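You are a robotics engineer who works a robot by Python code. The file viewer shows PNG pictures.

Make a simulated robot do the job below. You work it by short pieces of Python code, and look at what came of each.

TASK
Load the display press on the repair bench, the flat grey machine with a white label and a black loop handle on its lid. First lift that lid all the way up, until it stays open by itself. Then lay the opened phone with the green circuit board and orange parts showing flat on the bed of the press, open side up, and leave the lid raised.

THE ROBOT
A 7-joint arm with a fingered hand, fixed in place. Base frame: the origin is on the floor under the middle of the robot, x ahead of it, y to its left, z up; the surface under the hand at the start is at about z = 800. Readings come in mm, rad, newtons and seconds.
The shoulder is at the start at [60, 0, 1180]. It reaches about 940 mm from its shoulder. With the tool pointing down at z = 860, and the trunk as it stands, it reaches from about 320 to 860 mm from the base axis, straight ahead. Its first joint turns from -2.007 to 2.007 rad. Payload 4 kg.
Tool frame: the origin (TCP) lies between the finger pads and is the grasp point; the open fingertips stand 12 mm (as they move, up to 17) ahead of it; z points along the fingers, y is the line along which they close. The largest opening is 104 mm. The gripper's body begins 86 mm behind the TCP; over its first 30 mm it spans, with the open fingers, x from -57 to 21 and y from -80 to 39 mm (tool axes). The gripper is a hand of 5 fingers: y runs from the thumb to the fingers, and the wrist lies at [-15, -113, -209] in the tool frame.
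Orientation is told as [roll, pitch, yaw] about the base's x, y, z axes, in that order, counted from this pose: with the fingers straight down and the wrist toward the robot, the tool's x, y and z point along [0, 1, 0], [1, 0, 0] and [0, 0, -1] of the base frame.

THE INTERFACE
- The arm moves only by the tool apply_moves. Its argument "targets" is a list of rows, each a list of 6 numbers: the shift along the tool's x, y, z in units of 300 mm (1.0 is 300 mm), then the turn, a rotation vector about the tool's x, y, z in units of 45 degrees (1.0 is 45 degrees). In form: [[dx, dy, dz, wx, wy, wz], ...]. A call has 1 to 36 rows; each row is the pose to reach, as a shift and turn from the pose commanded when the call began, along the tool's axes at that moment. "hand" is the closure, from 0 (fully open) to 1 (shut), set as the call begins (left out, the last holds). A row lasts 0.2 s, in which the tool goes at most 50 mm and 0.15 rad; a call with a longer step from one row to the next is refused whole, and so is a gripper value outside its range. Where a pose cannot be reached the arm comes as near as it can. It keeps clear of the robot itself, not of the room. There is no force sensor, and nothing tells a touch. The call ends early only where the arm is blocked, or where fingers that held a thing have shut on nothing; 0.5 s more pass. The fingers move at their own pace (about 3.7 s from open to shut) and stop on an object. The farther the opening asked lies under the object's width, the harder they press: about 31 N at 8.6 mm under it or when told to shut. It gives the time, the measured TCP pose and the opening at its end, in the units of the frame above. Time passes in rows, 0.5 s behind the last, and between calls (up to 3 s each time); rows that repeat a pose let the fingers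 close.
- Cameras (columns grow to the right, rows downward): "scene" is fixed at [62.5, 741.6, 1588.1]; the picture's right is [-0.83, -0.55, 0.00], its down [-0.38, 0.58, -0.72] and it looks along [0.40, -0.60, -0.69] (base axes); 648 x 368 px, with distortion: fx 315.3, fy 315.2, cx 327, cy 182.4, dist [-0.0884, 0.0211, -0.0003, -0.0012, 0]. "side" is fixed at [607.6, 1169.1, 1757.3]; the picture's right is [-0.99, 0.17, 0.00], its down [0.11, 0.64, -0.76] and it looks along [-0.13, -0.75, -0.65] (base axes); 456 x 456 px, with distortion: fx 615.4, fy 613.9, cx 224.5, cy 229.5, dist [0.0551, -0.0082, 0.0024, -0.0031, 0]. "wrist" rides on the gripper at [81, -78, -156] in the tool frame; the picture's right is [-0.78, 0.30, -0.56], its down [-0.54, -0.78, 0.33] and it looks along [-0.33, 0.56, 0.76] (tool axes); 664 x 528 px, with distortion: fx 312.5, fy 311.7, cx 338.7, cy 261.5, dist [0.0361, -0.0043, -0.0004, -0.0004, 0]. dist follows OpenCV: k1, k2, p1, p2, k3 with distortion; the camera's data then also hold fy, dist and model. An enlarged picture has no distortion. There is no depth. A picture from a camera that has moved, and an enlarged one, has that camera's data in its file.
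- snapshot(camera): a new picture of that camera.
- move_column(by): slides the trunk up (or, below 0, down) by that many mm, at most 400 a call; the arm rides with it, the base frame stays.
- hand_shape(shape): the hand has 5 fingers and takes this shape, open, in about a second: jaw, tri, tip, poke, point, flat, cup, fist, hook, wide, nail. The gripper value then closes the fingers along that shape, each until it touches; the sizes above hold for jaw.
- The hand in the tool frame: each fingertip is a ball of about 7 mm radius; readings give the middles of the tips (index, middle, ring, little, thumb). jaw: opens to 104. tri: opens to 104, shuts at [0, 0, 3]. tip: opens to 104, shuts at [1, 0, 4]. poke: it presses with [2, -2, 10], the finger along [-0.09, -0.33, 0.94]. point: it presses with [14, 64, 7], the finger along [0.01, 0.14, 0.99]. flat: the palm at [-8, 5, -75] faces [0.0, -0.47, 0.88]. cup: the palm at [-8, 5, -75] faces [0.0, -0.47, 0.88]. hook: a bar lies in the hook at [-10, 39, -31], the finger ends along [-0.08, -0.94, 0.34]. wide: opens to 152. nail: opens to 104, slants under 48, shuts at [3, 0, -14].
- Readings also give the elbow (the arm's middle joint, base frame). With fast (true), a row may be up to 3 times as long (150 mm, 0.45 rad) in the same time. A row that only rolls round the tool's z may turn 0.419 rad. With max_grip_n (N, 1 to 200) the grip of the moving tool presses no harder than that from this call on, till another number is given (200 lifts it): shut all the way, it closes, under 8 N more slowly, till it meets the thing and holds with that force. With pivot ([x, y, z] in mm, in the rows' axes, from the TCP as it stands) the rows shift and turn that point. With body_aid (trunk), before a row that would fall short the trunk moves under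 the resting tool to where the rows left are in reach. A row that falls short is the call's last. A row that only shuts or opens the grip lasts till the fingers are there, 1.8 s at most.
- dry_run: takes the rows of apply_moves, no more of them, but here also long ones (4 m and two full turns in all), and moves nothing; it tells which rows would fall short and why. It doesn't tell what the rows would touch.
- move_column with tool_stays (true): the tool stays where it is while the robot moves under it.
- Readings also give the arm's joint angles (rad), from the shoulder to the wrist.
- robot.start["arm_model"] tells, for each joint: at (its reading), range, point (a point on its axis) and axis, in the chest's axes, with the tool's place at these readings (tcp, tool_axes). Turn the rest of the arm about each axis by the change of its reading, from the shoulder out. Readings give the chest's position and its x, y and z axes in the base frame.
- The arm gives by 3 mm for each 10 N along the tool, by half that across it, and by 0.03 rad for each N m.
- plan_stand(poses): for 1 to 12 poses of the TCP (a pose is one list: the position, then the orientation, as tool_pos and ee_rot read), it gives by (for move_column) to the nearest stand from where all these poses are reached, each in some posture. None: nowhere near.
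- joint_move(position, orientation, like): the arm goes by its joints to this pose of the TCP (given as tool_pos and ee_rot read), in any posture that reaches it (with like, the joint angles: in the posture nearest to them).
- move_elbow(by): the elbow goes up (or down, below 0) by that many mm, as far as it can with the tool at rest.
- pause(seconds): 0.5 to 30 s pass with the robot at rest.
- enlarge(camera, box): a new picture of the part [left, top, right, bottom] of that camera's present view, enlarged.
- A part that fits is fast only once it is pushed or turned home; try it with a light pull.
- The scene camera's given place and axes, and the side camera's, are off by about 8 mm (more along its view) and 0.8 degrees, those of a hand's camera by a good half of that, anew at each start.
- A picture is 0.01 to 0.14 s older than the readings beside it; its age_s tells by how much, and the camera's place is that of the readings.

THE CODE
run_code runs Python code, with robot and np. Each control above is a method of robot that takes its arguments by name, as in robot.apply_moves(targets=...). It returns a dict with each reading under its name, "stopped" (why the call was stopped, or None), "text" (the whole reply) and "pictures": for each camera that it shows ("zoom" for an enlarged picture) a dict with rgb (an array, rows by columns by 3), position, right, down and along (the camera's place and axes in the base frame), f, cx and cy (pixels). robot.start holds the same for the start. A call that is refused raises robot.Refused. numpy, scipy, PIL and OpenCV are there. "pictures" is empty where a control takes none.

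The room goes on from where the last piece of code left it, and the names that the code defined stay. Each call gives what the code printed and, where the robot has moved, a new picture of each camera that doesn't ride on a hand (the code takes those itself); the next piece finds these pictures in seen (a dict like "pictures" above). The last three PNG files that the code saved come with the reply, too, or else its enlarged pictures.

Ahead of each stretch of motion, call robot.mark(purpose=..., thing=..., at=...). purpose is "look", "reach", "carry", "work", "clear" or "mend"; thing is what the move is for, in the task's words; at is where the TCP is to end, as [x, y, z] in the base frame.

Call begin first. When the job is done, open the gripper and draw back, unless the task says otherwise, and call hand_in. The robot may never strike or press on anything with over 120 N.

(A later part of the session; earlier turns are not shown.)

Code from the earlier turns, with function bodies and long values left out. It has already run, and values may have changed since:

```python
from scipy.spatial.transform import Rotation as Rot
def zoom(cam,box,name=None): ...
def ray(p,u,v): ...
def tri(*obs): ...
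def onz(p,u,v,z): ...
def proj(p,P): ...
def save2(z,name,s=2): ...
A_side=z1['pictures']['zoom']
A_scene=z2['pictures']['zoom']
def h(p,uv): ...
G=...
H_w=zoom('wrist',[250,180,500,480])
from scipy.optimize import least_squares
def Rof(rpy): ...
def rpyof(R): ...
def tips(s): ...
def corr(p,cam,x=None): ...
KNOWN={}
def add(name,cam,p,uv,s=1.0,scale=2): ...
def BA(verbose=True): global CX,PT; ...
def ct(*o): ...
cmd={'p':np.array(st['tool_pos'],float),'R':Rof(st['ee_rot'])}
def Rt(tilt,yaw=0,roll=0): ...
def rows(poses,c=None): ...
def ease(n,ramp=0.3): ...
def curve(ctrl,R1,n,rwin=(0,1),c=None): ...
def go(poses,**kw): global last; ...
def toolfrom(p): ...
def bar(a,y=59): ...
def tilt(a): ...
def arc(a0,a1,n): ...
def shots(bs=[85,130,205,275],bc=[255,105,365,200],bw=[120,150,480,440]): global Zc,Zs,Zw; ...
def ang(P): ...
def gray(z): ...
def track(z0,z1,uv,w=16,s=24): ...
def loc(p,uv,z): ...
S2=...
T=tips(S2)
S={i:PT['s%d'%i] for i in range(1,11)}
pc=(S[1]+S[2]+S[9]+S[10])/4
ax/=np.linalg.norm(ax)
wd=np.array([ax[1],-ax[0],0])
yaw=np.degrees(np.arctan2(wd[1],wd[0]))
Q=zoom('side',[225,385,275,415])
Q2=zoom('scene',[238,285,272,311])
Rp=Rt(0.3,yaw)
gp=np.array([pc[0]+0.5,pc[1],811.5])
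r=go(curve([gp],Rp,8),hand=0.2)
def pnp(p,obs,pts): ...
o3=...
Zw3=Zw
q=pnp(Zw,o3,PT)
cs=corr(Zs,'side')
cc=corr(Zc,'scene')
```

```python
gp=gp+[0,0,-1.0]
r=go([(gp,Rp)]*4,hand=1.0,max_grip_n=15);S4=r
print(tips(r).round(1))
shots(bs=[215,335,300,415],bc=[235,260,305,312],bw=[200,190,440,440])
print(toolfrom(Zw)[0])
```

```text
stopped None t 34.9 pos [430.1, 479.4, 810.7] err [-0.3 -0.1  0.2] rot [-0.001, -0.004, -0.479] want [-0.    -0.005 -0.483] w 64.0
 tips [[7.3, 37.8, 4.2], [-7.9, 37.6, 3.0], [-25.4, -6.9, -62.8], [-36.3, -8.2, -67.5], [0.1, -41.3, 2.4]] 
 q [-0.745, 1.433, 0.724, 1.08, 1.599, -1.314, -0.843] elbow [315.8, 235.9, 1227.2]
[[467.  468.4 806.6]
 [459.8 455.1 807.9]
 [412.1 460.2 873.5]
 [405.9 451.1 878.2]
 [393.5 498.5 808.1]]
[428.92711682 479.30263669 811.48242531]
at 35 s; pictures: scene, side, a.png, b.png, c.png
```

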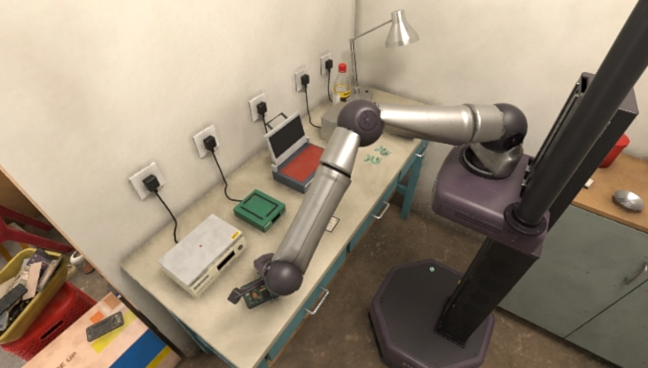

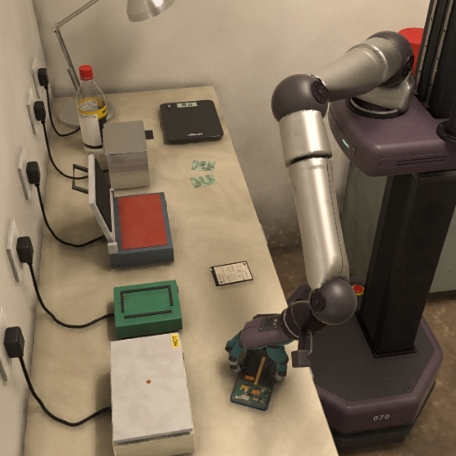

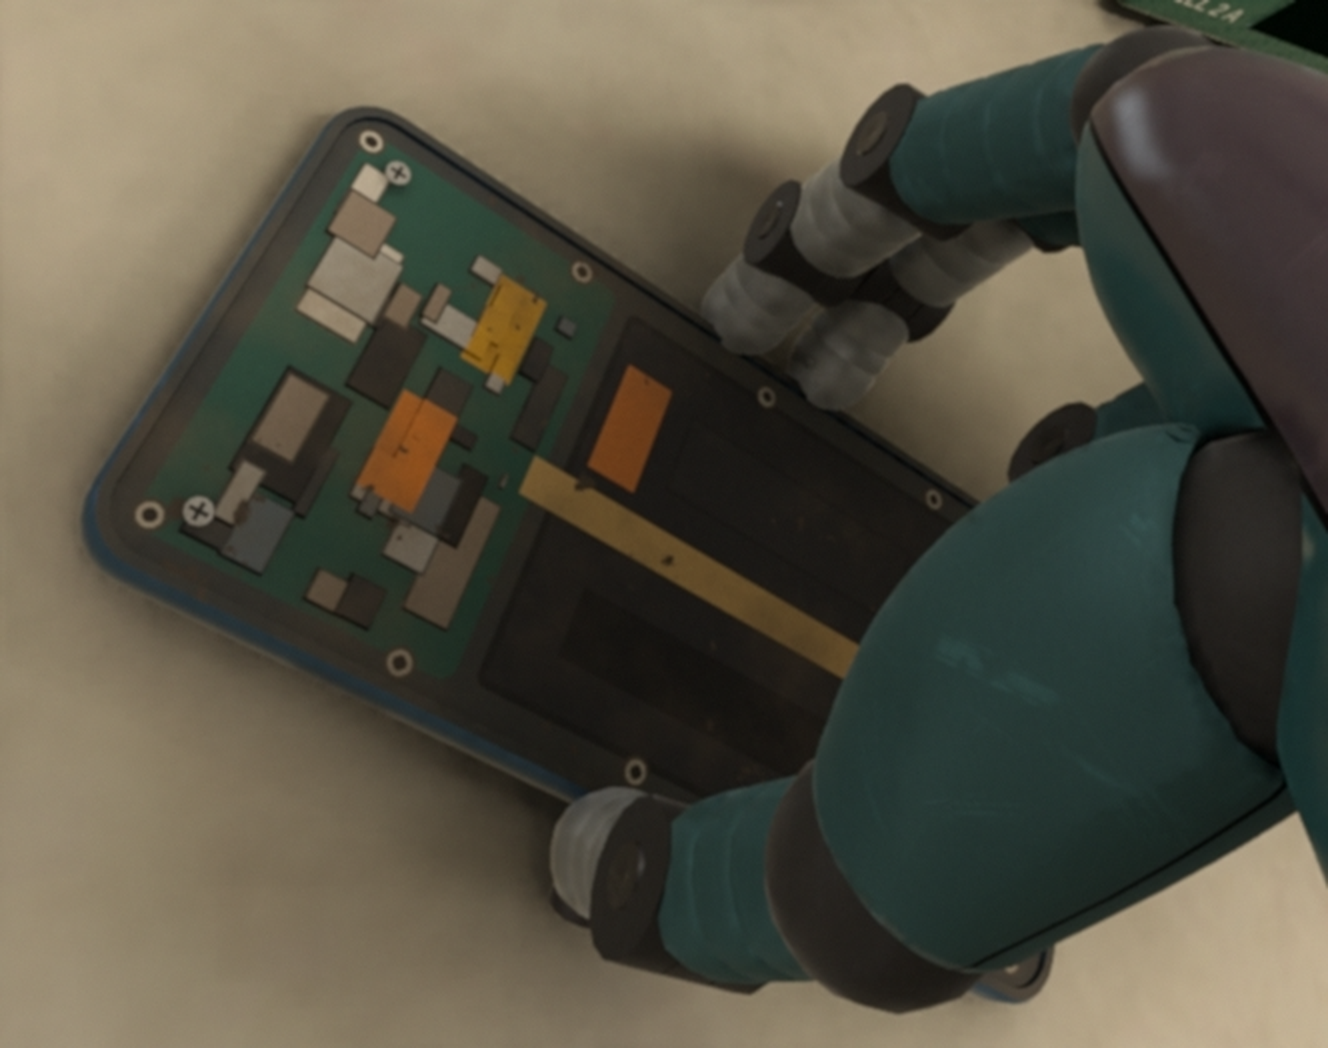

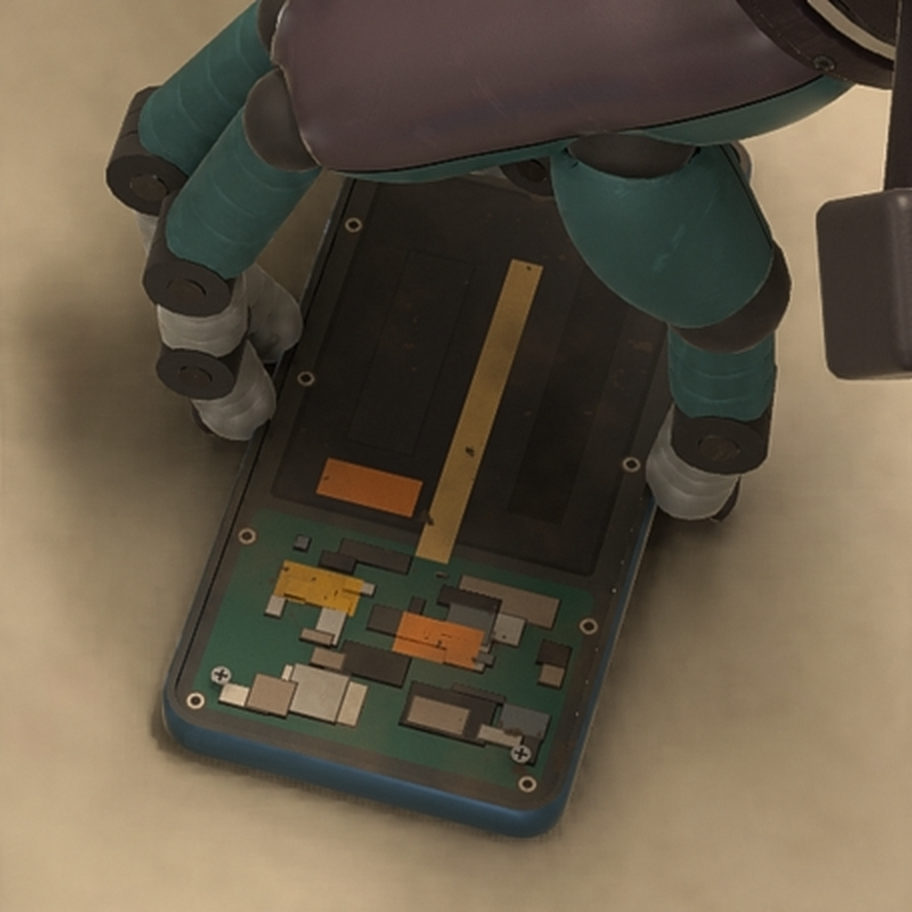

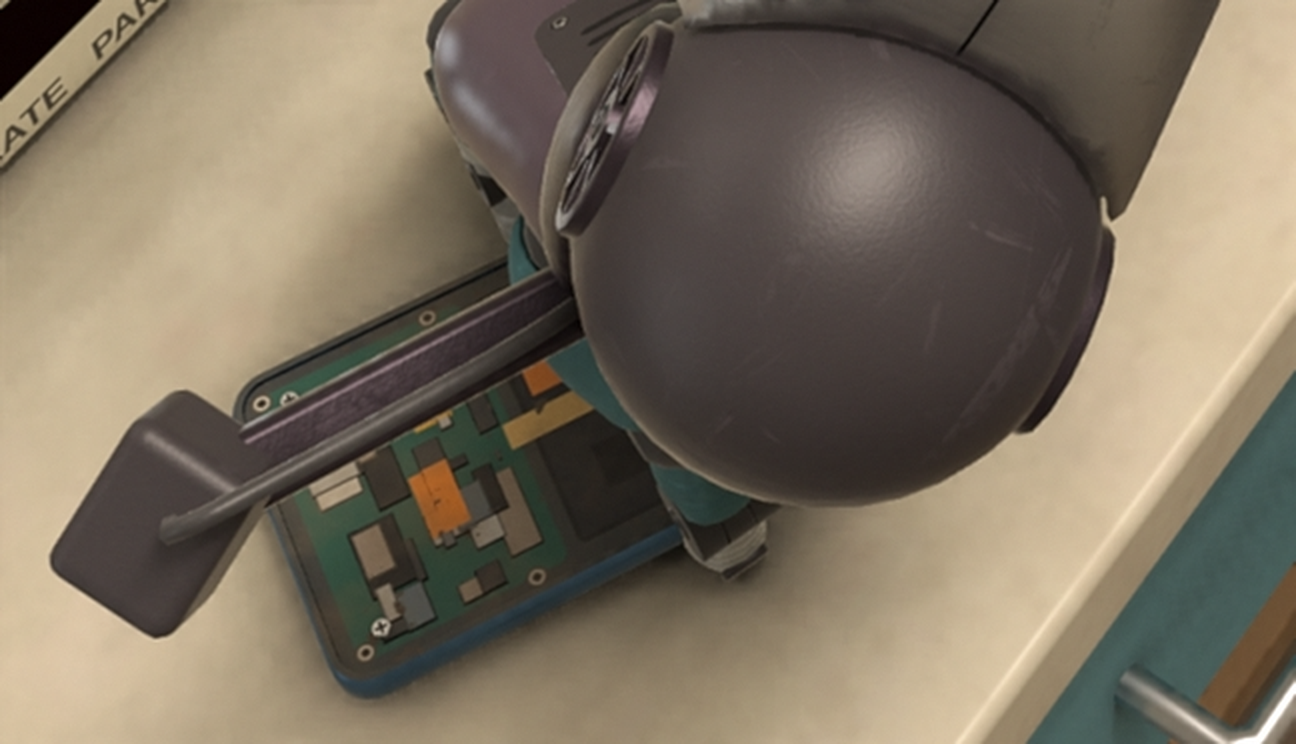

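```python
Zw4=Zw
robot.mark(purpose='carry',thing='opened phone, to the bed of the display press',at=[611.,50.,862.])
r=go([(gp+[0,0,d],Rp) for d in (3,8,15,22)]);S5=r
shots(bs=[215,325,300,410],bc=[235,260,305,312],bw=[200,190,440,440])
for uv in ((371,141),(149,514),(636,771),(933,498)):print(track(Zw4,Zw,np.array(uv)/2,w=10).round(2))
```

```text
stopped None t 36.3 pos [429.9, 480.0, 832.4] err [-0.5  0.5 -0.1] rot [-0.003, -0.006, -0.477] want [-0.    -0.005 -0.483] w 63.6
 tips [[7.3, 37.8, 4.2], [-8.5, 38.5, 4.8], [-24.5, -4.8, -65.9], [-36.5, -5.9, -69.9], [0.1, -41.3, 2.4]] 
 q [-0.733, 1.389, 0.737, 1.114, 1.611, -1.335, -0.85] elbow [314.6, 228.3, 1244.0]
[ 3.13 -2.39]
[ 0.69 -1.92]
[-3.07 -0.29]
[-2.18  2.01]
at 36 s; pictures: scene, side, a.png, b.png, c.png
```

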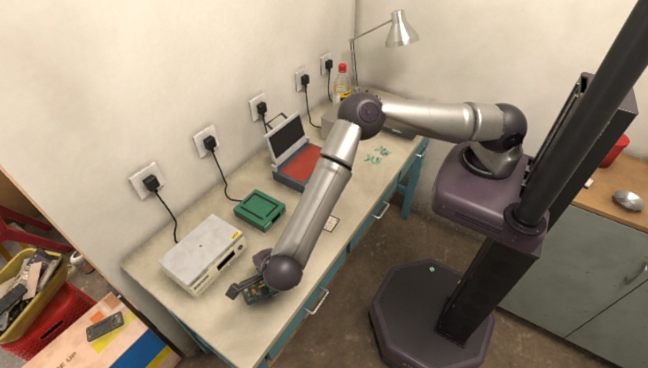

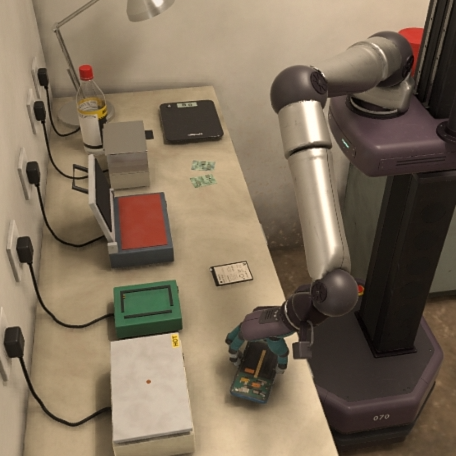

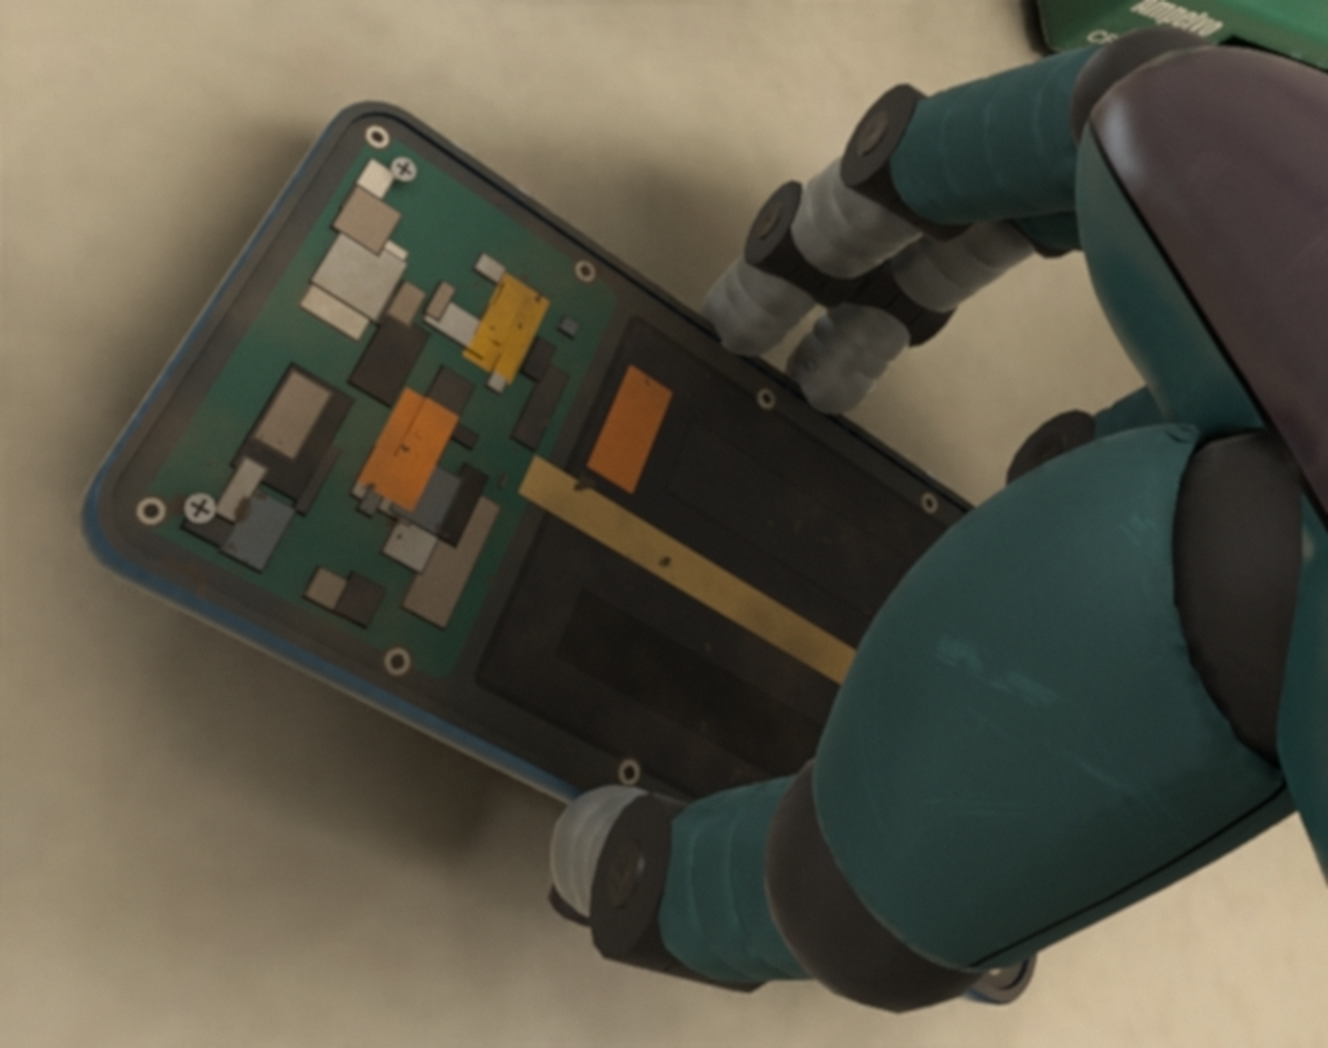

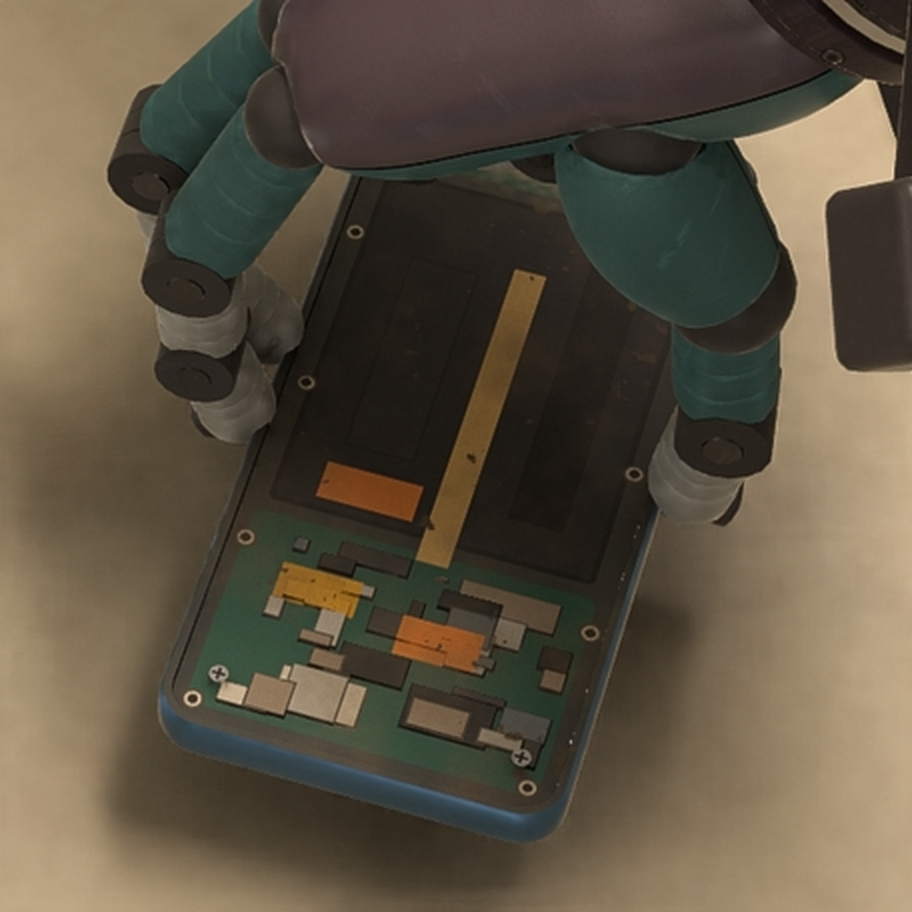

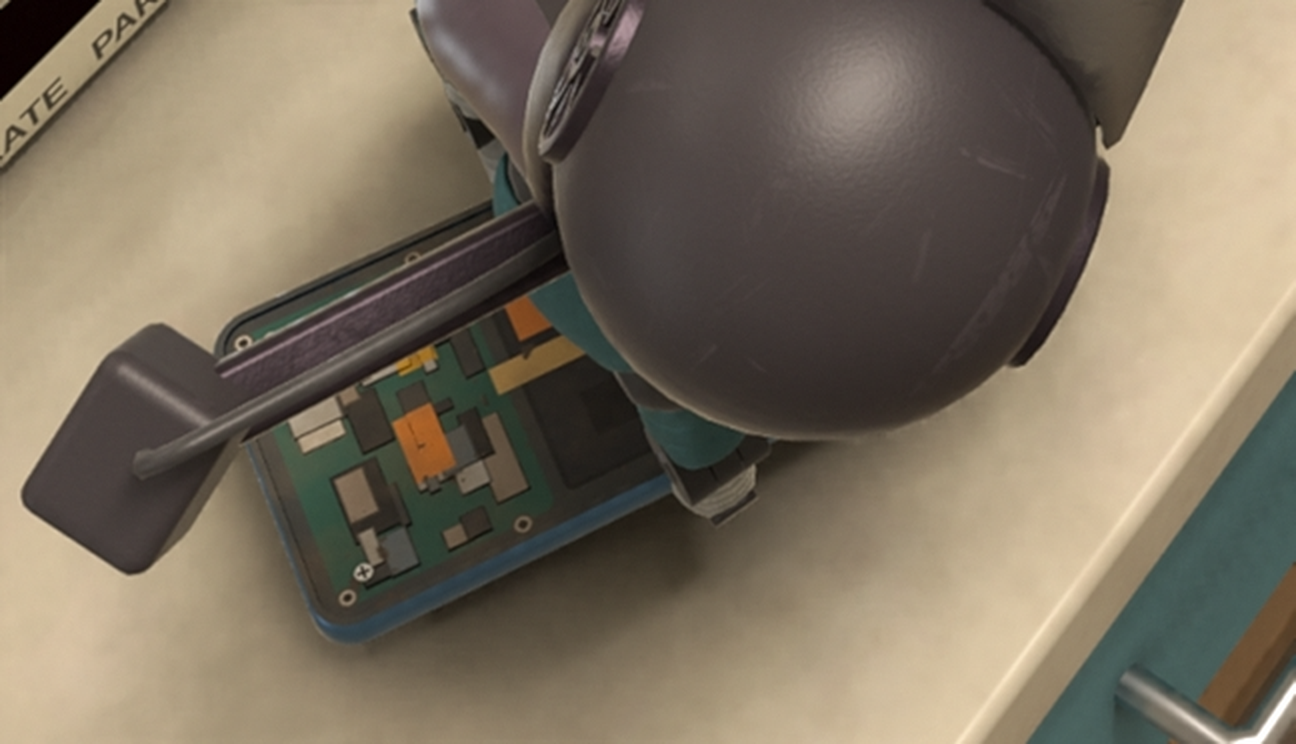

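```python
Mph=np.array([wd,ax,[0,0,1.]]).T
LOC={n:Mph.T@(PT[n]-pc) for n in list(G)}
def phone_in_tool(p,obs):
    tp,tR=toolfrom(p);p0=corr(p,'wrist')
    base=np.array([tR[:,1],tR[:,0],-tR[:,2]]).T
    def f(x):
        Rm=base@Rot.from_rotvec(x[3:]).as_matrix()
        return np.concatenate([proj(p0,tp+x[:3]+Rm@LOC[n])-(np.array(uv)-.5)/2 for n,uv in obs.items()])
    s=least_squares(f,np.zeros(6),x_scale=[1,1,1,.005,.005,.005])
    Rm=base@Rot.from_rotvec(s.x[3:]).as_matrix()
    print('res',np.abs(s.fun).max().round(2),'in tool',(tR.T@s.x[:3]).round(1),'rot',np.degrees(s.x[3:]).round(1),'world',(tp+s.x[:3]).round(1),Rot.from_matrix(Rm).as_euler('xyz',degrees=True).round(1))
    return tR.T@s.x[:3],tR.T@Rm
phone_in_tool(Zw3,o3)
o4={n:np.round(np.array(uv)/2)*0+np.array(uv)+2*track(Zw3,Zw4,np.array(uv)/2,w=9,s=14) for n,uv in o3.items()}
phone_in_tool(Zw4,o4)
o5={n:np.array(uv)+2*track(Zw4,Zw,np.array(uv)/2,w=9,s=14) for n,uv in o4.items()};Zw5=Zw
pt,Rpt=phone_in_tool(Zw,o5)
tp=np.array(S5['tool_pos']);tR=Rof(S5['ee_rot'])
def ontool(p,uv,x):
    o,d=ray(*h(p,uv));o=tR.T@(o-tp);d=tR.T@d;return (o+d*(x-o[0])/d[0]).round(1)
cs=corr(Zs,'side')
for x in (-4,0,4):print('mid PIP',ontool(cs,(150,183),x),'edge',ontool(cs,(108,170),x))
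print('index PIP',ontool(cs,(185,288),20),ontool(cs,(143,275),20))
```

```text
res 0.39 in tool [-0.1 -0.2  5.1] rot [ 0.2  0.6 -0.2] world [427.8 480.  806.6] [  0.3   0.1 -27.6]
res 0.72 in tool [-0.1 -1.3  5.1] rot [0.1 0.3 0.2] world [427.8 479.7 806.3] [  0.1   0.2 -27.1]
res 1.06 in tool [-0.2 -1.2  6.1] rot [ 1.5 -0.7 -0.2] world [427.9 481.2 825.3] [  1.5  -1.1 -27.6]
mid PIP [ -4.   57.5 -34.9] edge [ -4.   65.1 -35.6]
mid PIP [  0.   56.3 -40. ] edge [  0.   63.8 -40.7]
mid PIP [  4.   55.1 -45.2] edge [  4.   62.6 -45.8]
index PIP [ 20.   44.  -40.8] [ 20.   51.4 -41.4]
at 36 s; pictures: none, as the robot has not moved
```

```python
Rb=Rot.from_matrix(Rpt.T).as_matrix();print(np.degrees(rpyof(Rb)))
hb=np.array([607.,50,884.])
ps=curve([cmd['p']+[0,-5,110],[450,180,915],[590,50,935],hb],Rb,22,rwin=(0.08,0.85))
print(np.array([p for p,_ in ps]).round(0))
d=robot.dry_run(targets=rows(ps));print(d['text'])
if 'every row is in reach' in d['text']:
    r=go(ps);S6=r
    shots(bs=[85,160,195,270],bc=[260,120,360,200],bw=[200,190,440,440])
```

```text
[-1.45064222  0.65991306  0.17384072]
[[430. 479. 837.]
 [431. 477. 846.]
 [431. 471. 859.]
 [432. 458. 872.]
 [435. 439. 885.]
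 [439. 414. 895.]
 [444. 384. 903.]
 [451. 352. 909.]
 [459. 321. 914.]
 [469. 290. 917.]
 [479. 259. 919.]
 [490. 228. 920.]
 [503. 198. 920.]
 [517. 169. 920.]
 [532. 140. 919.]
 [548. 113. 916.]
 [564.  90. 913.]
 [579.  73. 908.]
 [591.  61. 903.]
 [600.  53. 895.]
 [605.  50. 888.]
 [607.  50. 884.]]
every row is in reach
fingertips at the last pose, as now bent (base frame): [[644.0, 58.0, 880.0], [644.0, 41.0, 880.0], [602.0, 27.0, 951.0], [601.0, 15.0, 955.0], [565.0, 50.0, 882.0]]
stopped stopped in row 22: the held thing left the tool; the commanded pose is now the measured one t 41.3 pos [607.0, 50.5, 883.5] err [ 0.   0.5 -0.5] rot [-0.027, 0.013, 0.003] want [-0.025  0.012  0.003] w 33.1
 tips [[8.2, 19.4, 3.3], [-8.9, 20.7, 2.5], [-25.0, -4.8, -63.9], [-37.4, -7.1, -68.8], [0.8, -13.4, 0.0]] 
 q [0.3, 0.958, 0.506, 1.768, 1.066, -0.401, -1.293] elbow [332.6, -87.1, 1381.6]
time_s: 41.3
tool_pos: [607.0, 50.5, 883.5]
ee_rot: [-0.027, 0.013, 0.003]
gripper_width: 33.1
shape: tri
fingertips: [[8.2, 19.4, 3.3], [-8.9, 20.7, 2.5], [-25.0, -4.8, -63.9], [-37.4, -7.1, -68.8], [0.8, -13.4, 0.0]]
joint angles: [0.3, 0.958, 0.506, 1.768, 1.066, -0.401, -1.293]
elbow: [332.6, -87.1, 1381.6]
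joints allow a turn about the tool's z of: [5.934, -3.316]
trunk travel left (down, up): [-760.0, 230.0]
chest position: [1.5, 0.0, 1179.9]
chest axes: [[1.0, 0.0, -0.0018], [0.0, 1.0, -0.0005], [0.0018, 0.0005, 1.0]]
stopped in row 22: the held thing left the tool; the commanded pose is now the measured one
at 42 s; pictures: scene, side, a.png, b.png, c.png
```

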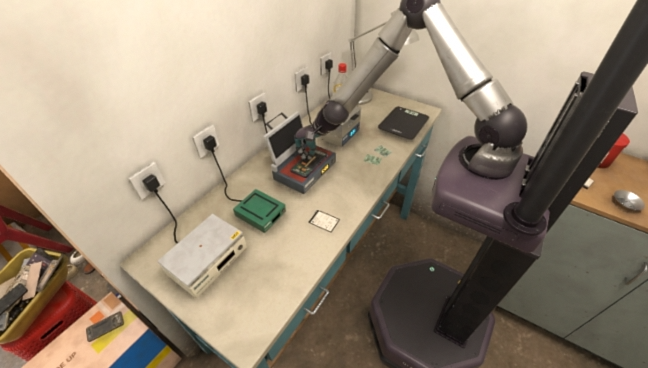

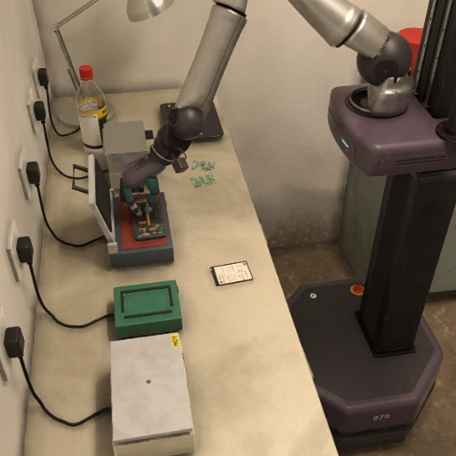

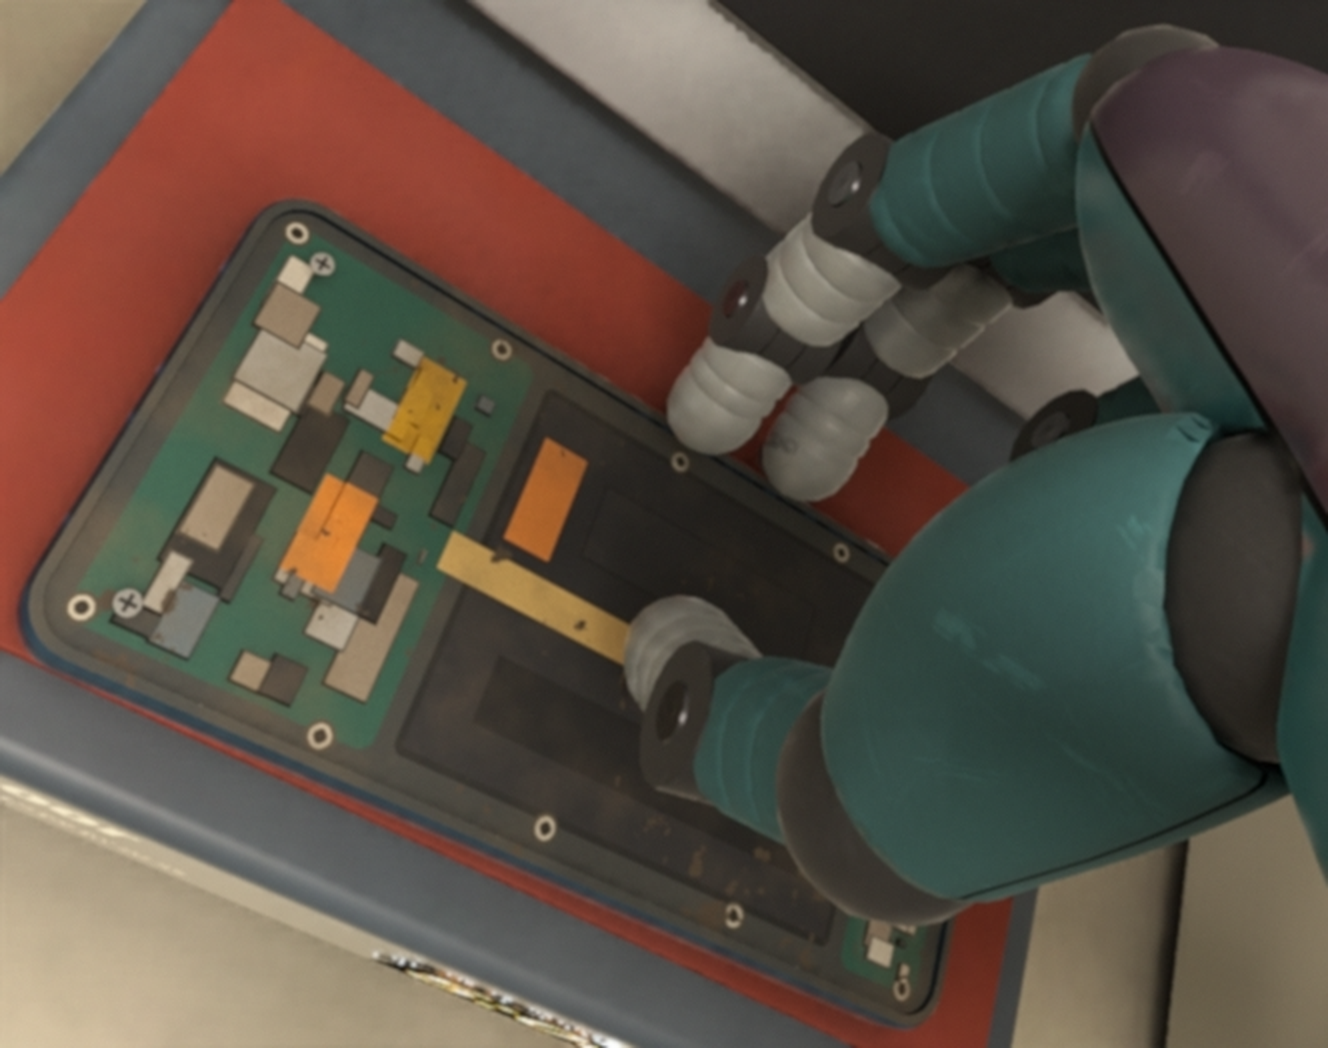

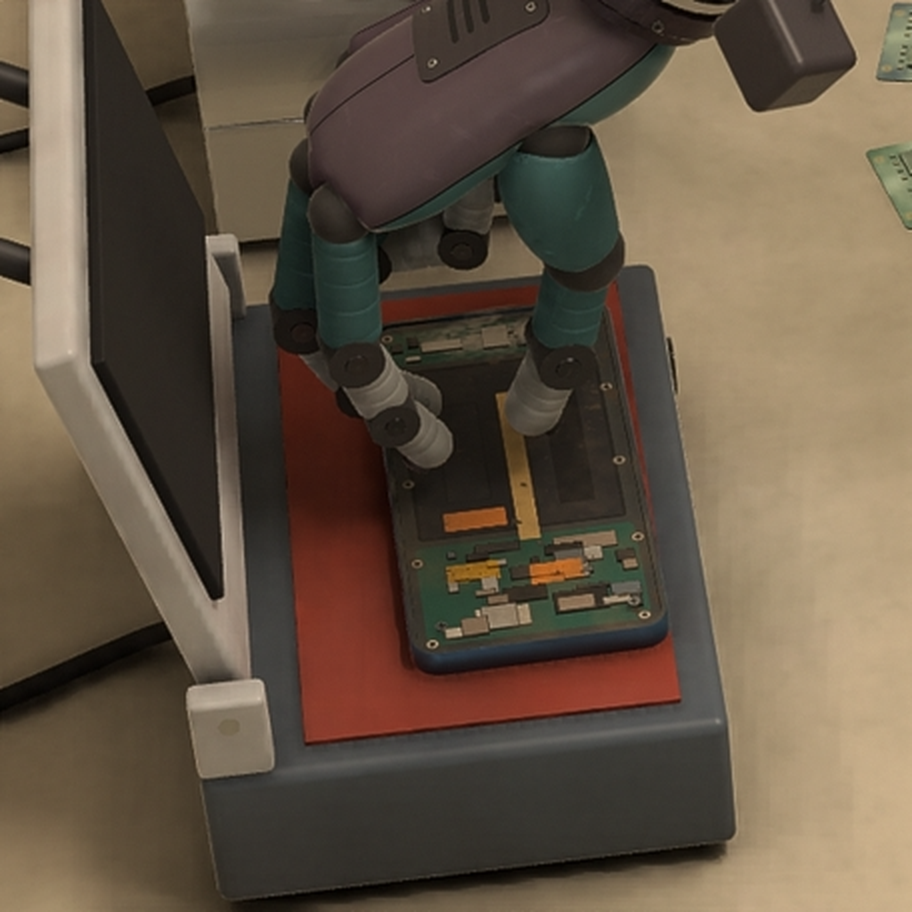

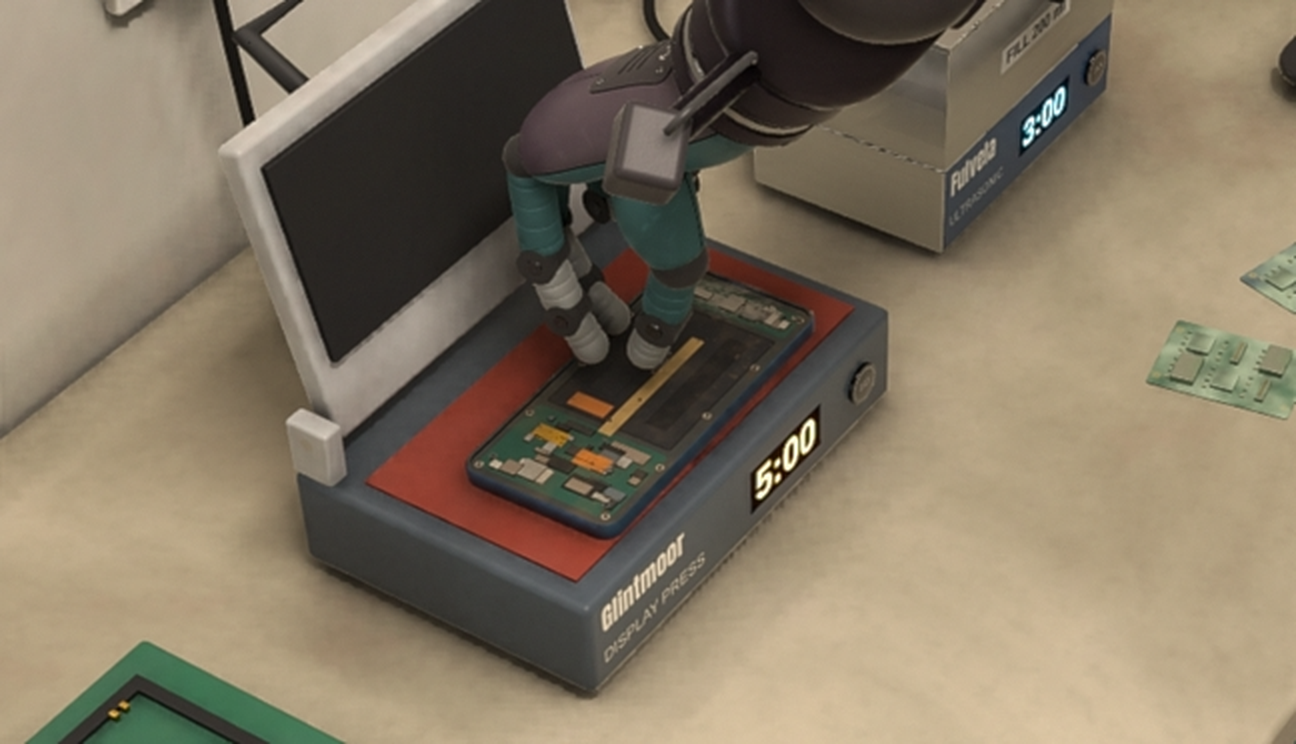

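```python
cmd['p']=np.array(S6['tool_pos'],float);cmd['R']=Rof(S6['ee_rot'])
def phone_world(obs,x0=(600,48,858)):
    def f(x):
        Rm=Rot.from_rotvec(x[3:]).as_matrix()
        return np.concatenate([proj(p,x[:3]+Rm@LOC[n])-(np.array(uv)-.5)/2 for p,o in obs for n,uv in o.items()])
    s=least_squares(f,np.r_[x0,0,0,0].astype(float),x_scale=[1,1,1,.005,.005,.005])
    Rm=Rot.from_rotvec(s.x[3:]).as_matrix()
    print('res',np.abs(s.fun).max().round(2),'centre',s.x[:3].round(1),'rot',np.degrees(s.x[3:]).round(1))
    print(' corners',[(s.x[:3]+Rm@[a*34.3,b*74.5,0]).round(1).tolist() for a in(-1,1) for b in(-1,1)])
    return s.x
cs,cc,cw=corr(Zs,'side'),corr(Zc,'scene'),corr(Zw,'wrist')
os_=dict(s9=(432,644),s10=(644,614),s7=(417,564),s8=(637,537),s5=(408,484),s6=(619,460),s4=(606,386),s1=(388,339))
oc_=dict(s9=(479,464),s10=(605,517),s7=(529,413),s8=(660,467),s6=(707,415),s4=(755,367),s2=(801,320))
ow_=dict(s9=(296,233),x1=(322,263),s7=(501,349),s5=(680,461),s3=(841,553),s10=(81,607),x2=(127,602),s8=(320,736),s6=(545,828),s4=(733,915),s2=(901,989))
x6=phone_world([(cs,os_),(cc,oc_)]);phone_world([(cw,ow_)])
print('bed',ct(('side',Zs,(679,698)),('scene',Zc,(577,580))),ct(('side',Zs,(305,740)),('scene',Zc,(367,482))))
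print('pad',ct(('side',Zs,(222,598)),('scene',Zc,(337,362))),ct(('side',Zs,(105,361)),('scene',Zc,(268,171))))
```

```text
res 0.6 centre [599.3  49.7 858.6] rot [-0.1  0.   1.3]
 corners [[566.7, -25.6, 858.8], [563.3, 123.4, 858.5], [635.3, -24.0, 858.7], [631.9, 124.9, 858.5]]
res 0.64 centre [597.5  49.5 859.3] rot [0.2 0.2 1.4]
 corners [[565.0, -25.8, 859.2], [561.5, 123.2, 859.7], [633.6, -24.1, 858.9], [630.0, 124.8, 859.5]]
bed (array([562.8, 143.3, 851. ]), [0.0, 0.0]) (array([661.9, 143. , 850.9]), [0.2, 0.2])
pad (array([678.2, 133.1, 895. ]), [0.3, 0.3]) (array([697.3, 133.6, 975.5]), [0.1, 0.1])
at 42 s; pictures: none, as the robot has not moved
```

```python
Rm=Rt(0.3,1.3);g2=np.array([599.3,49.7,862.7])
robot.mark(purpose='mend',thing='opened phone on the bed of the display press',at=[610.,49.6,862.5])
r=go(curve([[599.3,49.7,878.]],Rm,8),hand=0.22)
if r['gripper_width']<78: r=go([(cmd['p'],Rm)],hand=0.22)
if r['gripper_width']>=78:
    r=go(curve([g2],Rm,4));S7=r
    print(tips(r).round(1))
shots(bs=[85,160,195,270],bc=[260,120,360,200],bw=[200,190,440,440])
```

```text
stopped None t 44.5 pos [598.7, 48.9, 878.9] err [-0.6 -0.8  0.9] rot [-0.003, -0.011, 0.019] want [-0.    -0.005  0.023] w 80.6
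 tips [[9.4, 48.9, 3.6], [-9.4, 46.8, 3.9], [-25.1, -7.1, -55.2], [-37.4, -7.4, -62.2], [-0.1, -47.1, 3.3]] 
 q [0.368, 0.988, 0.564, 1.805, 0.908, -0.426, -1.197] elbow [331.3, -107.0, 1372.8]
stopped None t 46.3 pos [599.4, 50.5, 862.5] err [ 0.1  0.8 -0.2] rot [-0.003, -0.011, 0.019] want [ 0.    -0.005  0.023] w 80.6
 tips [[9.4, 48.9, 3.6], [-9.4, 46.8, 3.9], [-25.1, -7.1, -55.2], [-37.4, -7.4, -62.2], [-0.1, -47.1, 3.3]] 
 q [0.374, 1.033, 0.571, 1.794, 0.855, -0.449, -1.168] elbow [340.5, -108.0, 1360.2]
[[648.1  60.8 859.4]
 [646.4  42.  859.1]
 [592.2  25.4 917.7]
 [592.   13.1 924.7]
 [552.3  49.5 858.7]]
at 46 s; pictures: scene, side, a.png, b.png, c.png
```

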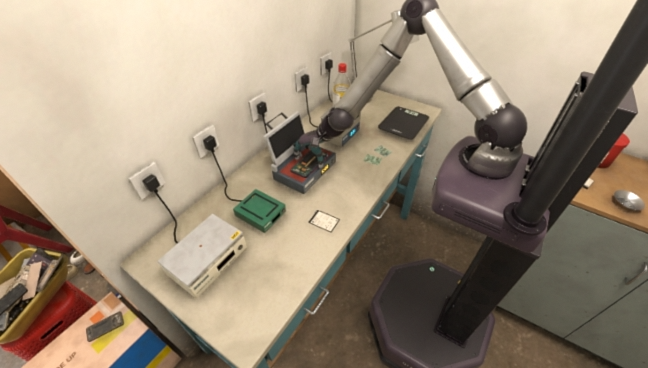

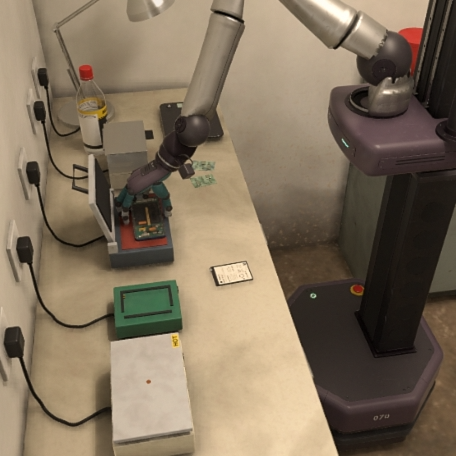

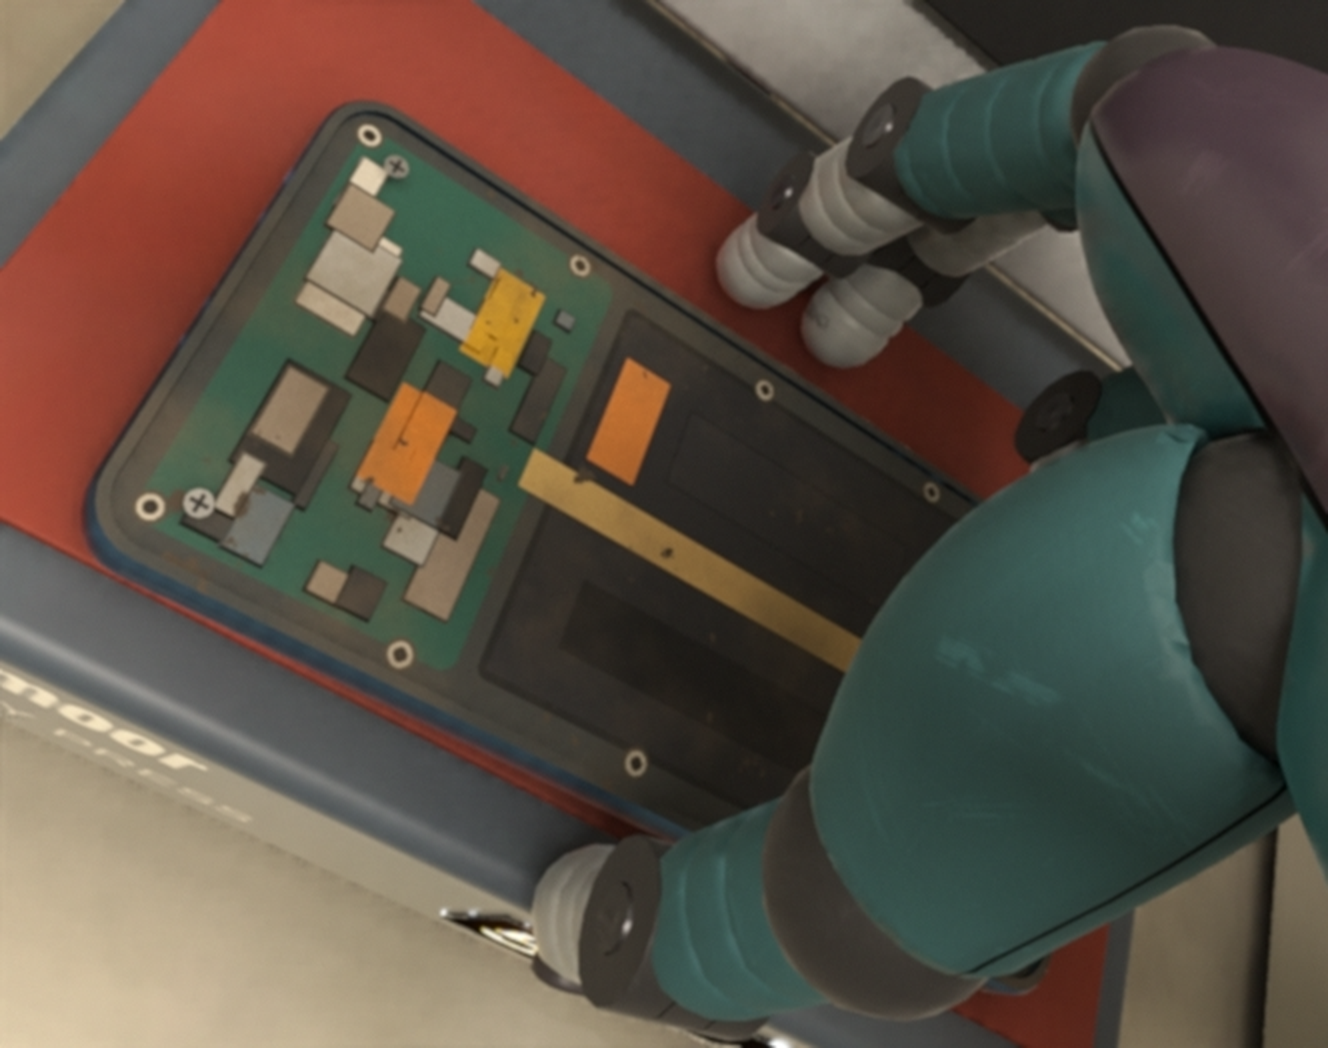

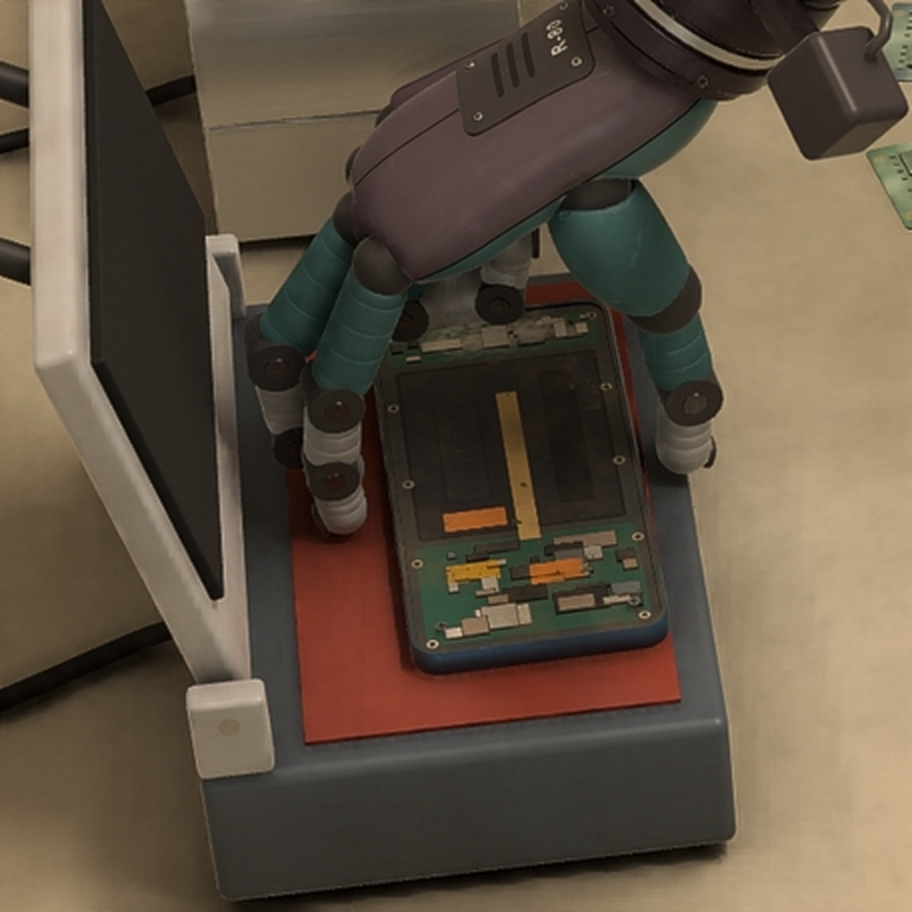

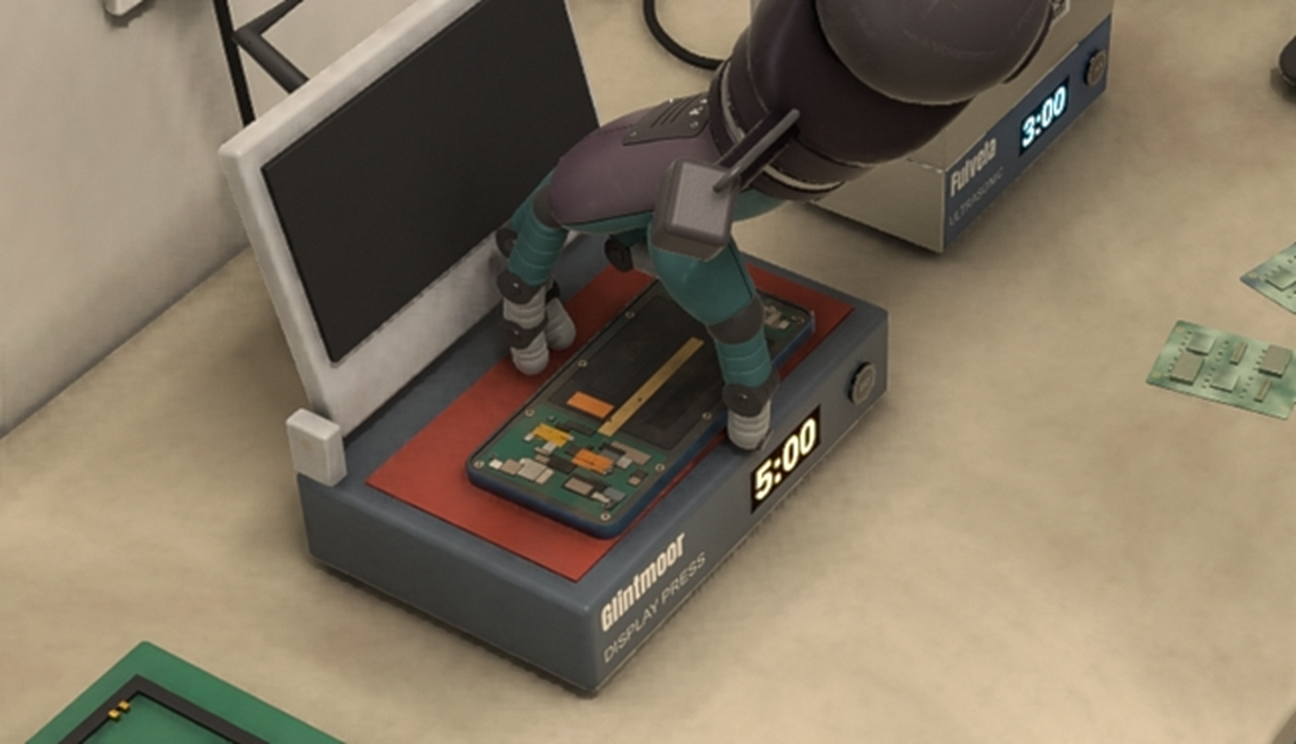

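```python
r=go([(g2+[0,0,-0.4],Rm)],hand=0.42,max_grip_n=9)
r=go(curve([[609.7,49.5,862.6]],Rt(0.3,0),5));S8=r
shots(bs=[85,160,195,270],bc=[260,120,360,200],bw=[200,190,440,440])
```

```text
stopped None t 47.9 pos [599.5, 51.0, 862.5] err [0.2 1.3 0.2] rot [-0.003, -0.013, 0.019] want [-0.    -0.005  0.023] w 65.7
 tips [[8.7, 39.8, 4.4], [-10.0, 40.3, 4.0], [-24.7, -7.8, -62.5], [-36.3, -8.4, -68.1], [-0.6, -39.8, 2.8]] 
 q [0.375, 1.035, 0.572, 1.794, 0.852, -0.454, -1.164] elbow [340.5, -108.0, 1360.2]
stopped None t 49.3 pos [607.1, 51.4, 862.4] err [-2.6  1.9 -0.2] rot [0.003, -0.003, 0.001] want [ 0.    -0.005 -0.   ] w 65.5
 tips [[9.0, 38.7, 4.4], [-9.1, 39.6, 2.9], [-25.4, -5.4, -64.9], [-37.4, -6.4, -71.1], [-0.2, -40.4, 3.8]] 
 q [0.347, 1.035, 0.548, 1.759, 0.908, -0.431, -1.187] elbow [342.6, -99.8, 1359.7]
at 49 s; pictures: scene, side, a.png, b.png, c.png
```

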